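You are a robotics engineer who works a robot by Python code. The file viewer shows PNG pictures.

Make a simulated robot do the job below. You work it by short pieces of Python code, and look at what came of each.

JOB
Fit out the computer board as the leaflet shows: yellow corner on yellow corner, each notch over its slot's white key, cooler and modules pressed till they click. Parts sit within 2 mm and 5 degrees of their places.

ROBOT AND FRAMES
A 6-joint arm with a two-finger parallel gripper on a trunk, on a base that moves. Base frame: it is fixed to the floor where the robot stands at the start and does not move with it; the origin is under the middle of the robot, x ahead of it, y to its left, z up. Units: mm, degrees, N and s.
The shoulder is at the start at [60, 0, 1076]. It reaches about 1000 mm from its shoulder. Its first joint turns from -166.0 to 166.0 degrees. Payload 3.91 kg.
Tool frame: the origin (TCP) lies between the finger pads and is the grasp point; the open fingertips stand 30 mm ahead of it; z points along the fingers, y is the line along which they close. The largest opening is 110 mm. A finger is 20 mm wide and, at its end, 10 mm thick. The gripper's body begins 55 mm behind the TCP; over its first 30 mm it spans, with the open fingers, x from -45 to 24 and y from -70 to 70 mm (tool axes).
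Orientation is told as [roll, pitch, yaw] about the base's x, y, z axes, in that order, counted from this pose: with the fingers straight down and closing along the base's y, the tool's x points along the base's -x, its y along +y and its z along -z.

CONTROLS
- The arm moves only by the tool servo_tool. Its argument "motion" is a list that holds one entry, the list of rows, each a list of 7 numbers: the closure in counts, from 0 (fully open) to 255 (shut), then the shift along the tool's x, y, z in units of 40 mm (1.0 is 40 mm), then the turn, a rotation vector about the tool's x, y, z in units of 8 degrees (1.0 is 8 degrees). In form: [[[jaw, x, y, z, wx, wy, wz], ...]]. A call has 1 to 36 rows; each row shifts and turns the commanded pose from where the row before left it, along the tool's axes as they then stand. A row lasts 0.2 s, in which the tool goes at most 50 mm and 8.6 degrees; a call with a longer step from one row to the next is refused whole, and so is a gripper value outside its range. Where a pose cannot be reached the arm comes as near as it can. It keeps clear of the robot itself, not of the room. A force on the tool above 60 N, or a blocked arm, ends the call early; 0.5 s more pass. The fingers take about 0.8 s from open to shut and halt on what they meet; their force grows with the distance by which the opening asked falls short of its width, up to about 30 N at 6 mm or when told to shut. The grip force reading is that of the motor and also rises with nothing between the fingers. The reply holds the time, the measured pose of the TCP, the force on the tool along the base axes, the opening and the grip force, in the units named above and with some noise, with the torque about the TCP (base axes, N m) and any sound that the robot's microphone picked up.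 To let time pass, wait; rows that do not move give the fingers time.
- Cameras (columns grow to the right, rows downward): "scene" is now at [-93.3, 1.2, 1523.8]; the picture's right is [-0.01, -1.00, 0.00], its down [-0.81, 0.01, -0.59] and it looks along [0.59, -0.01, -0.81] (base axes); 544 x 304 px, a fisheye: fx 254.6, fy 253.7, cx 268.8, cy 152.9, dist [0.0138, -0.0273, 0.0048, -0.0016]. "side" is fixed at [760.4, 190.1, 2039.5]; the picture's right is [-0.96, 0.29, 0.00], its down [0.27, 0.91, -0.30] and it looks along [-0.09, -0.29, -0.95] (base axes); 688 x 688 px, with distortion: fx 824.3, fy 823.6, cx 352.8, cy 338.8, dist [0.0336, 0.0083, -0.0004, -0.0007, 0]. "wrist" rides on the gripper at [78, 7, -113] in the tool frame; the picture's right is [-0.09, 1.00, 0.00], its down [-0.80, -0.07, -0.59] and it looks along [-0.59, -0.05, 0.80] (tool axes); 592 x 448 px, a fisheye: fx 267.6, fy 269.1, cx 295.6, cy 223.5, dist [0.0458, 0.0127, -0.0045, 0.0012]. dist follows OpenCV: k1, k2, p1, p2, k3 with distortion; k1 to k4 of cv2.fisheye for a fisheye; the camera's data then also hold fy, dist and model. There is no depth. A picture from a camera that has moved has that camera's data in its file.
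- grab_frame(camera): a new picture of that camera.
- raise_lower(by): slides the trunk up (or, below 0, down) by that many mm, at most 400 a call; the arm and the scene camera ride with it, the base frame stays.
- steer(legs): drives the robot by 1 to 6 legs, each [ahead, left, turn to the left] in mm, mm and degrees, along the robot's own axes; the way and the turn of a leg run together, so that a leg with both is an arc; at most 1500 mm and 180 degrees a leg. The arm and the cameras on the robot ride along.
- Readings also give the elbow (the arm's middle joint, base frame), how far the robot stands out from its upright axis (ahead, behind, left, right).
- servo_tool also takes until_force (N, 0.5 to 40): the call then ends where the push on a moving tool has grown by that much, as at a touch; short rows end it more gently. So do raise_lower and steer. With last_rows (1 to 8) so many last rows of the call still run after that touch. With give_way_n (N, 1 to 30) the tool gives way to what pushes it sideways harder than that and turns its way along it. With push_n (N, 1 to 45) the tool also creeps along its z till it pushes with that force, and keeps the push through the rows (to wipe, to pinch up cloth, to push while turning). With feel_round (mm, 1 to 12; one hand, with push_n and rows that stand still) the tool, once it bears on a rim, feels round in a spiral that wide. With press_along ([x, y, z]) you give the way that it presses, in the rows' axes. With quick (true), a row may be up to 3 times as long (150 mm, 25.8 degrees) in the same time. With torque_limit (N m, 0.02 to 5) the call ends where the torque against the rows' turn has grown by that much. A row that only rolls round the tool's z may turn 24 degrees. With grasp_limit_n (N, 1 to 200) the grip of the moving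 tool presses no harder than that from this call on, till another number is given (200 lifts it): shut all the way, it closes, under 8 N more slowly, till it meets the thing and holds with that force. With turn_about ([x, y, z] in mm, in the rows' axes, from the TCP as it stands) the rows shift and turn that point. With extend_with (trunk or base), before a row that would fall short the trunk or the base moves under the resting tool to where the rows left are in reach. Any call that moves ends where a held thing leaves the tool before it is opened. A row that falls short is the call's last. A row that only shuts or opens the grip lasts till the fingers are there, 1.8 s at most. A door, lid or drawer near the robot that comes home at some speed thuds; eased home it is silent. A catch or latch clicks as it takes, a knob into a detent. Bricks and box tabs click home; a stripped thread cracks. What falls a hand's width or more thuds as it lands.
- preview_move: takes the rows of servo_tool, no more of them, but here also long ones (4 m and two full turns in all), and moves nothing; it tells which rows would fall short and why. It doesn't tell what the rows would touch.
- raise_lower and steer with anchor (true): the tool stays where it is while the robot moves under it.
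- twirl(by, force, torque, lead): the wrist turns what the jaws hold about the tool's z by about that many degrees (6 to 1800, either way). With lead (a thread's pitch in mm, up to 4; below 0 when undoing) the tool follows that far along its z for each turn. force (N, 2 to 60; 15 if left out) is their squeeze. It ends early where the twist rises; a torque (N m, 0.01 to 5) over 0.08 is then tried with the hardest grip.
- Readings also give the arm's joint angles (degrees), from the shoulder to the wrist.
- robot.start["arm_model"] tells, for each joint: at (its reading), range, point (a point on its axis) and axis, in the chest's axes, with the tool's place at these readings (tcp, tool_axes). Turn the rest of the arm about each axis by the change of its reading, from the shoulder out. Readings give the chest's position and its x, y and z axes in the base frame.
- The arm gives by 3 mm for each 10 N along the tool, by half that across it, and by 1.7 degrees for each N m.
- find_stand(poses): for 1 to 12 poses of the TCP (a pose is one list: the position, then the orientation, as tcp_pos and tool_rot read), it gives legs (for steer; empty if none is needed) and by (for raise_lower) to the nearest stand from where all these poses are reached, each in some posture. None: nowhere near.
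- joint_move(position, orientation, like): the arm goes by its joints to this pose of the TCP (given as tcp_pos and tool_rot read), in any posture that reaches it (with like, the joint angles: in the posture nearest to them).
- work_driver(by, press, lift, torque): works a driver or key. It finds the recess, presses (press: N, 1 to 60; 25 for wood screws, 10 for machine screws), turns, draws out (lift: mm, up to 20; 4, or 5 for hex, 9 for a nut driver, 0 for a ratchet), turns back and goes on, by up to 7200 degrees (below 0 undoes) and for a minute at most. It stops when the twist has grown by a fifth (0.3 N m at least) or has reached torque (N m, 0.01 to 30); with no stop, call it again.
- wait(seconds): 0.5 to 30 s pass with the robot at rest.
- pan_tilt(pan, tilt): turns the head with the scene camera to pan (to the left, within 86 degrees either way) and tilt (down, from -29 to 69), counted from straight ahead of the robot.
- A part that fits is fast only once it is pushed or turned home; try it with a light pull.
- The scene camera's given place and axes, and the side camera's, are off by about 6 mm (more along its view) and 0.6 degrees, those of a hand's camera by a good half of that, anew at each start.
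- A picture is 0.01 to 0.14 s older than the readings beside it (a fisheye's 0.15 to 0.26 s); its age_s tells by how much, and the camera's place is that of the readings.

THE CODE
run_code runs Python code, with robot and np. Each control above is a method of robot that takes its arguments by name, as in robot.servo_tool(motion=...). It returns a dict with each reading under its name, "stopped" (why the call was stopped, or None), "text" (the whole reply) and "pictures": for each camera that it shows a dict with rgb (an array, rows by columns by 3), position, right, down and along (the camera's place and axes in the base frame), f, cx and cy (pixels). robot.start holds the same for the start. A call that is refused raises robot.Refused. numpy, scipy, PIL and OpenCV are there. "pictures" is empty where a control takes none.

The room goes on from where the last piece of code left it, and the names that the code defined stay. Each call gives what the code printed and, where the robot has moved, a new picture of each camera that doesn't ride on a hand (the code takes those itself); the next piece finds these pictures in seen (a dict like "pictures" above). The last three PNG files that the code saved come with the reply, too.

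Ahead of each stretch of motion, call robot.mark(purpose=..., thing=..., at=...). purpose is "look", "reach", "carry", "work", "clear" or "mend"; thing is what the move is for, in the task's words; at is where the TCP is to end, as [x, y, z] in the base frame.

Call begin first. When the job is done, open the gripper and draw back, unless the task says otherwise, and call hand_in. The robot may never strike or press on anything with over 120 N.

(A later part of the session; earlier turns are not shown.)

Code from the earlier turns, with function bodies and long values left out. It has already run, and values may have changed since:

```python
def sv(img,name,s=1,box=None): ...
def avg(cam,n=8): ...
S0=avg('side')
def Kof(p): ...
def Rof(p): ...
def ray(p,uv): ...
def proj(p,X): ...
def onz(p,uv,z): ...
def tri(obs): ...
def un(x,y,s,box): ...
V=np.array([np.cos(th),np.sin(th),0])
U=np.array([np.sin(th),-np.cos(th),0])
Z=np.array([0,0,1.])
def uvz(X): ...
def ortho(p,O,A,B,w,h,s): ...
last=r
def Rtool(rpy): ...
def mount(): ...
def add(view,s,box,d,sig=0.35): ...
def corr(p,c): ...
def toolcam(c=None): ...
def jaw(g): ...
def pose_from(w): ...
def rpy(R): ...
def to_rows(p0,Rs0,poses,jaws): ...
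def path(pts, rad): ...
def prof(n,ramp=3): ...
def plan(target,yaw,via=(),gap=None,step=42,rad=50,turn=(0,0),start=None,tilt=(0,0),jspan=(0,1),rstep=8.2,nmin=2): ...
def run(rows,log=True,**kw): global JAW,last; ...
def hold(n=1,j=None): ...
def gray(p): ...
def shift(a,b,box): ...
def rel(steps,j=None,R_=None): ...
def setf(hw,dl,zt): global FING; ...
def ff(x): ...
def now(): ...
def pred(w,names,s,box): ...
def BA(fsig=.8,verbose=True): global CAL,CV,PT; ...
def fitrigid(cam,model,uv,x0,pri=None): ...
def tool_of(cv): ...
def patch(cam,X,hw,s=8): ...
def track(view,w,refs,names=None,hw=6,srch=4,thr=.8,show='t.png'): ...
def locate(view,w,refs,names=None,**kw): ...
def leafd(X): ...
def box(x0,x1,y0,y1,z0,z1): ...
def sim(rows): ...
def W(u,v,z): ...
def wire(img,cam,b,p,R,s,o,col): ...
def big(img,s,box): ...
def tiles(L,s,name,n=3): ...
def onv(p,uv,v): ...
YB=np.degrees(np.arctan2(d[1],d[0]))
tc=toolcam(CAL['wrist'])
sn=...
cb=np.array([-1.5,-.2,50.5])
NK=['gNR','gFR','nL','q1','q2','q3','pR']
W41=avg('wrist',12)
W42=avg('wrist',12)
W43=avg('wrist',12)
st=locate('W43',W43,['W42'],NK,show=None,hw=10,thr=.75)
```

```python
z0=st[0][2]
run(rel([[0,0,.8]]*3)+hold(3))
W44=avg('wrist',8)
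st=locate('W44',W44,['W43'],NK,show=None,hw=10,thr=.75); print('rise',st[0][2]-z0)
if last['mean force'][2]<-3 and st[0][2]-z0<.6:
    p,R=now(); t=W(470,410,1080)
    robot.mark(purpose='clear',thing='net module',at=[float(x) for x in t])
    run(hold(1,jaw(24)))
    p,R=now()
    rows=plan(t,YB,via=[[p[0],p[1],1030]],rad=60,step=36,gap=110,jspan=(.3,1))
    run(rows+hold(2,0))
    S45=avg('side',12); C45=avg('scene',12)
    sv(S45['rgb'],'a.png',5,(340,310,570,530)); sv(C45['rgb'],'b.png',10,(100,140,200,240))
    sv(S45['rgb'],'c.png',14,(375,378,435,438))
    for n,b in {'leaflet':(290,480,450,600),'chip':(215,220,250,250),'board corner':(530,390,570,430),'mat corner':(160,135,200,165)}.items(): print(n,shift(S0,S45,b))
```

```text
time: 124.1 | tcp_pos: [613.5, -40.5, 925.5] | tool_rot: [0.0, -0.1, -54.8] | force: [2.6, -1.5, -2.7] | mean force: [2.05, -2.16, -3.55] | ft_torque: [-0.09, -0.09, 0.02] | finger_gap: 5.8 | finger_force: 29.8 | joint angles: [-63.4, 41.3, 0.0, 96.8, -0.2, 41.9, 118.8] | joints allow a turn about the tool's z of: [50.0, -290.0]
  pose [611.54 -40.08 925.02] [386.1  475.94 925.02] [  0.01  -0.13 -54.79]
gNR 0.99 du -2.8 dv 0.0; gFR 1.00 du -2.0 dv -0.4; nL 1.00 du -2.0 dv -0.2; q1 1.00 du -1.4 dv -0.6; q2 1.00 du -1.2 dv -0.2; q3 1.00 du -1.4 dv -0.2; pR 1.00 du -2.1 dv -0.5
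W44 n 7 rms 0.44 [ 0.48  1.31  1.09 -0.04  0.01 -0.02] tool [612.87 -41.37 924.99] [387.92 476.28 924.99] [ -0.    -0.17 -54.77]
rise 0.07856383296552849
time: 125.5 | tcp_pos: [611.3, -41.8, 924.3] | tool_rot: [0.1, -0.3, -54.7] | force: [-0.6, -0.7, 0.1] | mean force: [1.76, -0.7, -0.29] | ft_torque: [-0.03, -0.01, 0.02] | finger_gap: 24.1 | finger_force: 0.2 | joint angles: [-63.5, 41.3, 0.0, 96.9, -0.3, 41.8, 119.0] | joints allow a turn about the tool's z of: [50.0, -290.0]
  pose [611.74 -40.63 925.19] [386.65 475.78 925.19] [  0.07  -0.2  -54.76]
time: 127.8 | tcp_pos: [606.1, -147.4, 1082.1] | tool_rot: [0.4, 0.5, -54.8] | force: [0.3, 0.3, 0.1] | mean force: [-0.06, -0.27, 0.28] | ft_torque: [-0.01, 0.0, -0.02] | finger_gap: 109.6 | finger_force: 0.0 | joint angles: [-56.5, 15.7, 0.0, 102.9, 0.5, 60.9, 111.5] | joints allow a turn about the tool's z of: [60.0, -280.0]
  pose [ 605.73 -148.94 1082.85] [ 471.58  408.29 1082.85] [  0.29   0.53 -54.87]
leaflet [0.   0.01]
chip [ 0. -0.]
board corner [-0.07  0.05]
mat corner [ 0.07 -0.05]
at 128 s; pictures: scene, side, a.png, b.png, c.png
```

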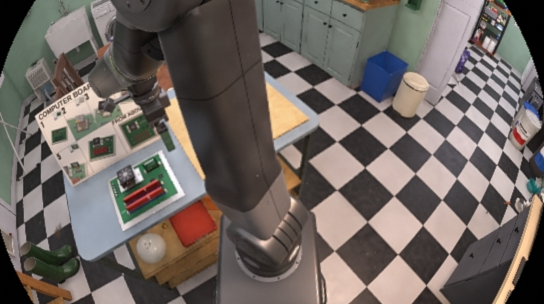

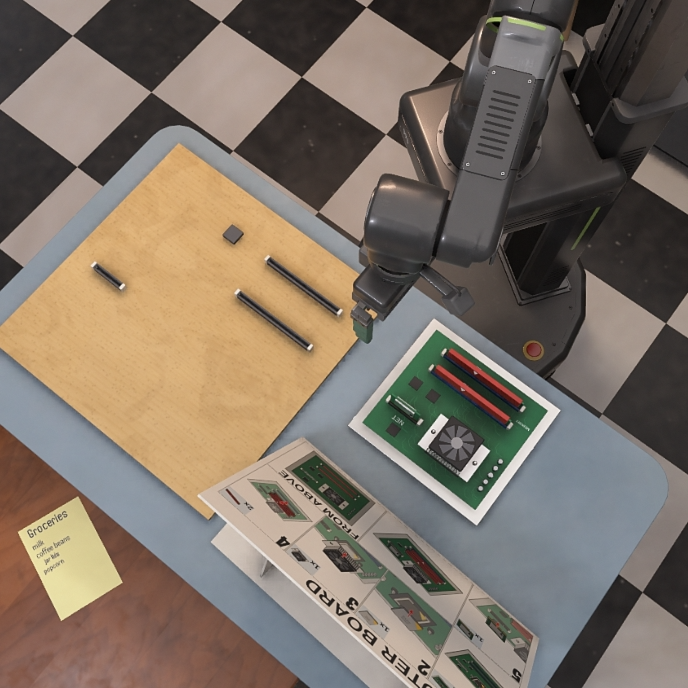

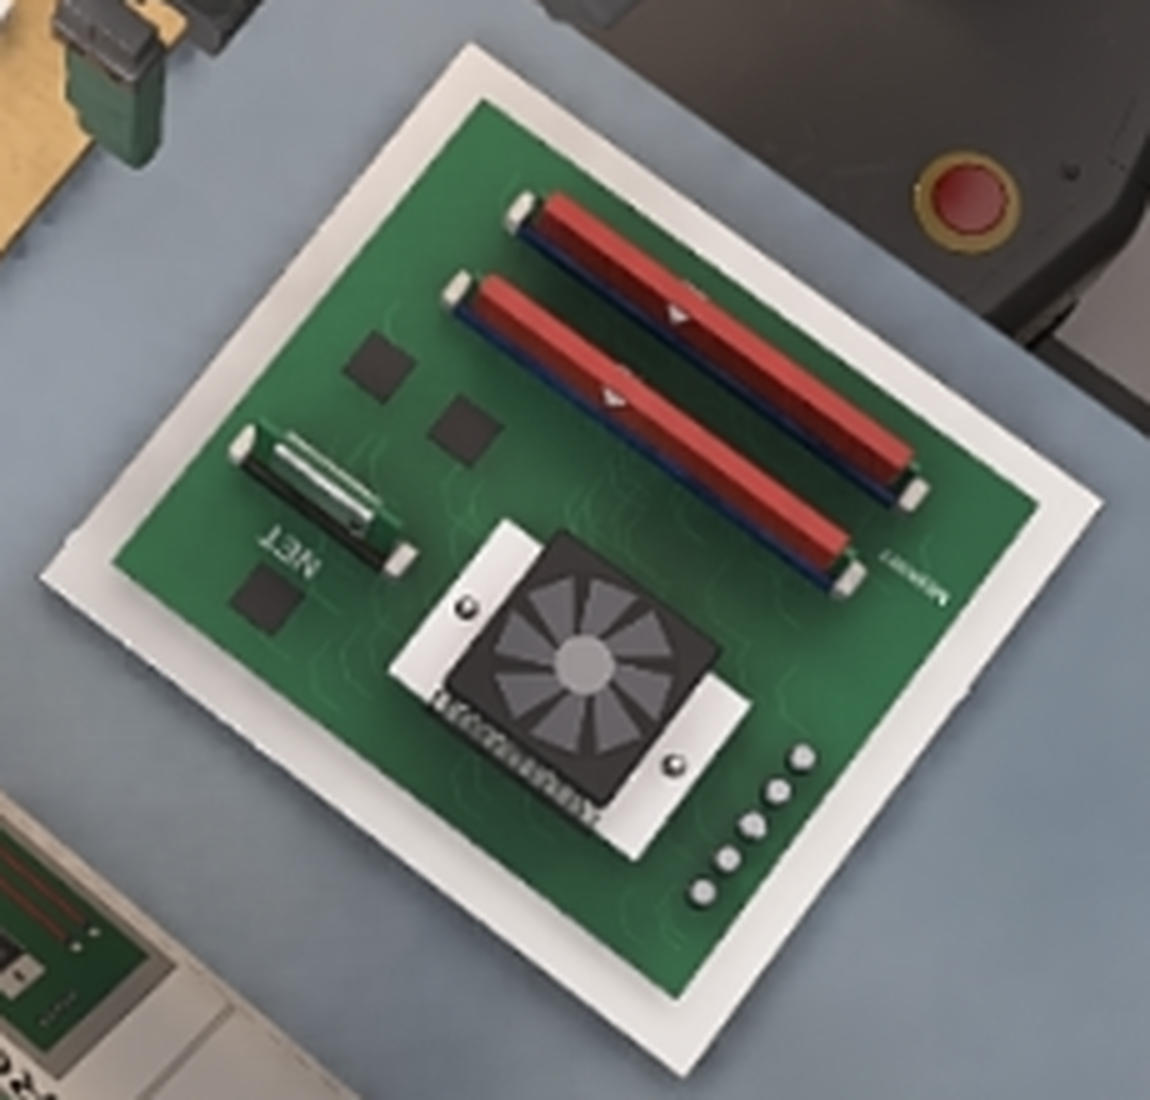

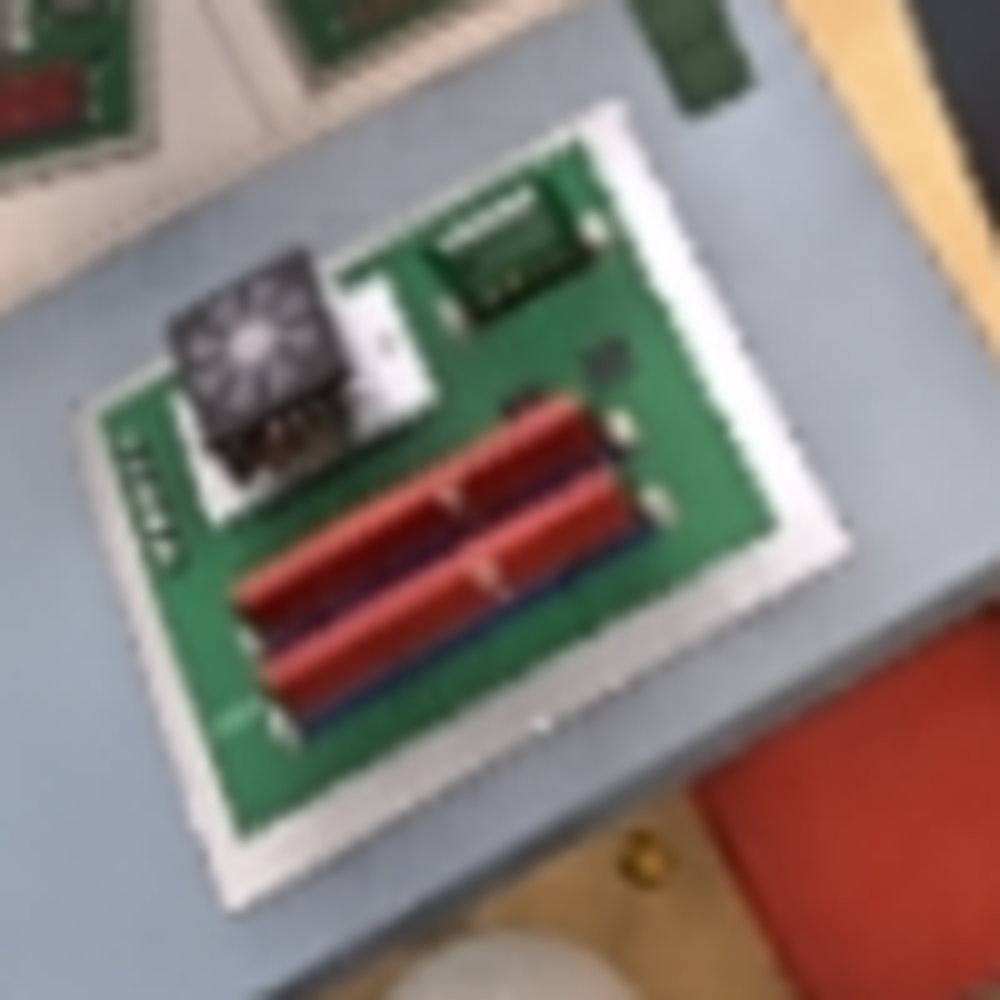

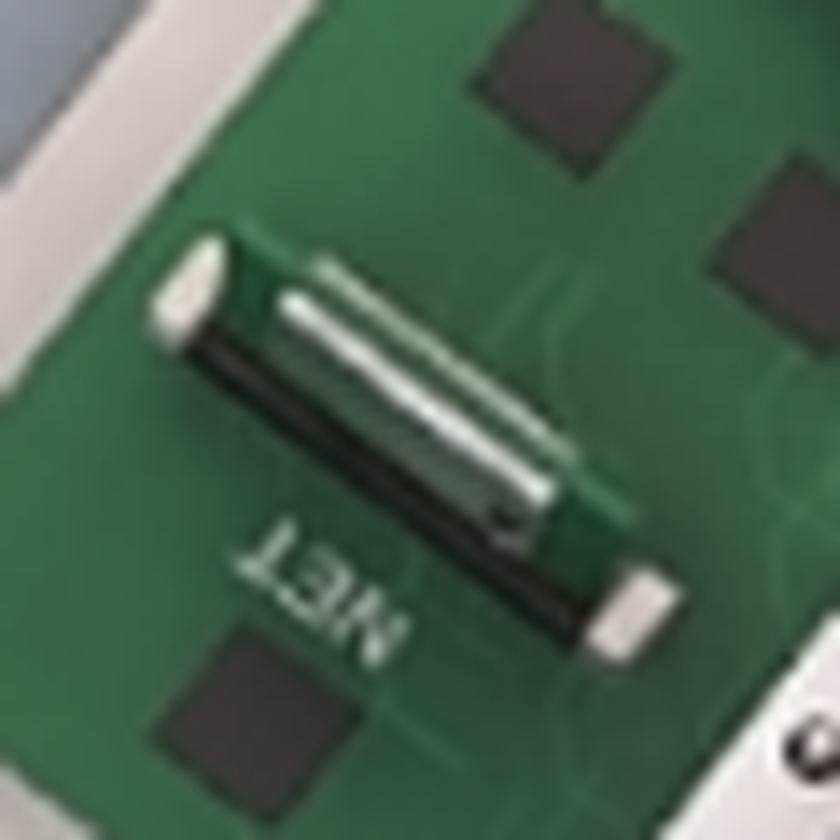

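Request:
hand_in()

```text
Handed in.
```

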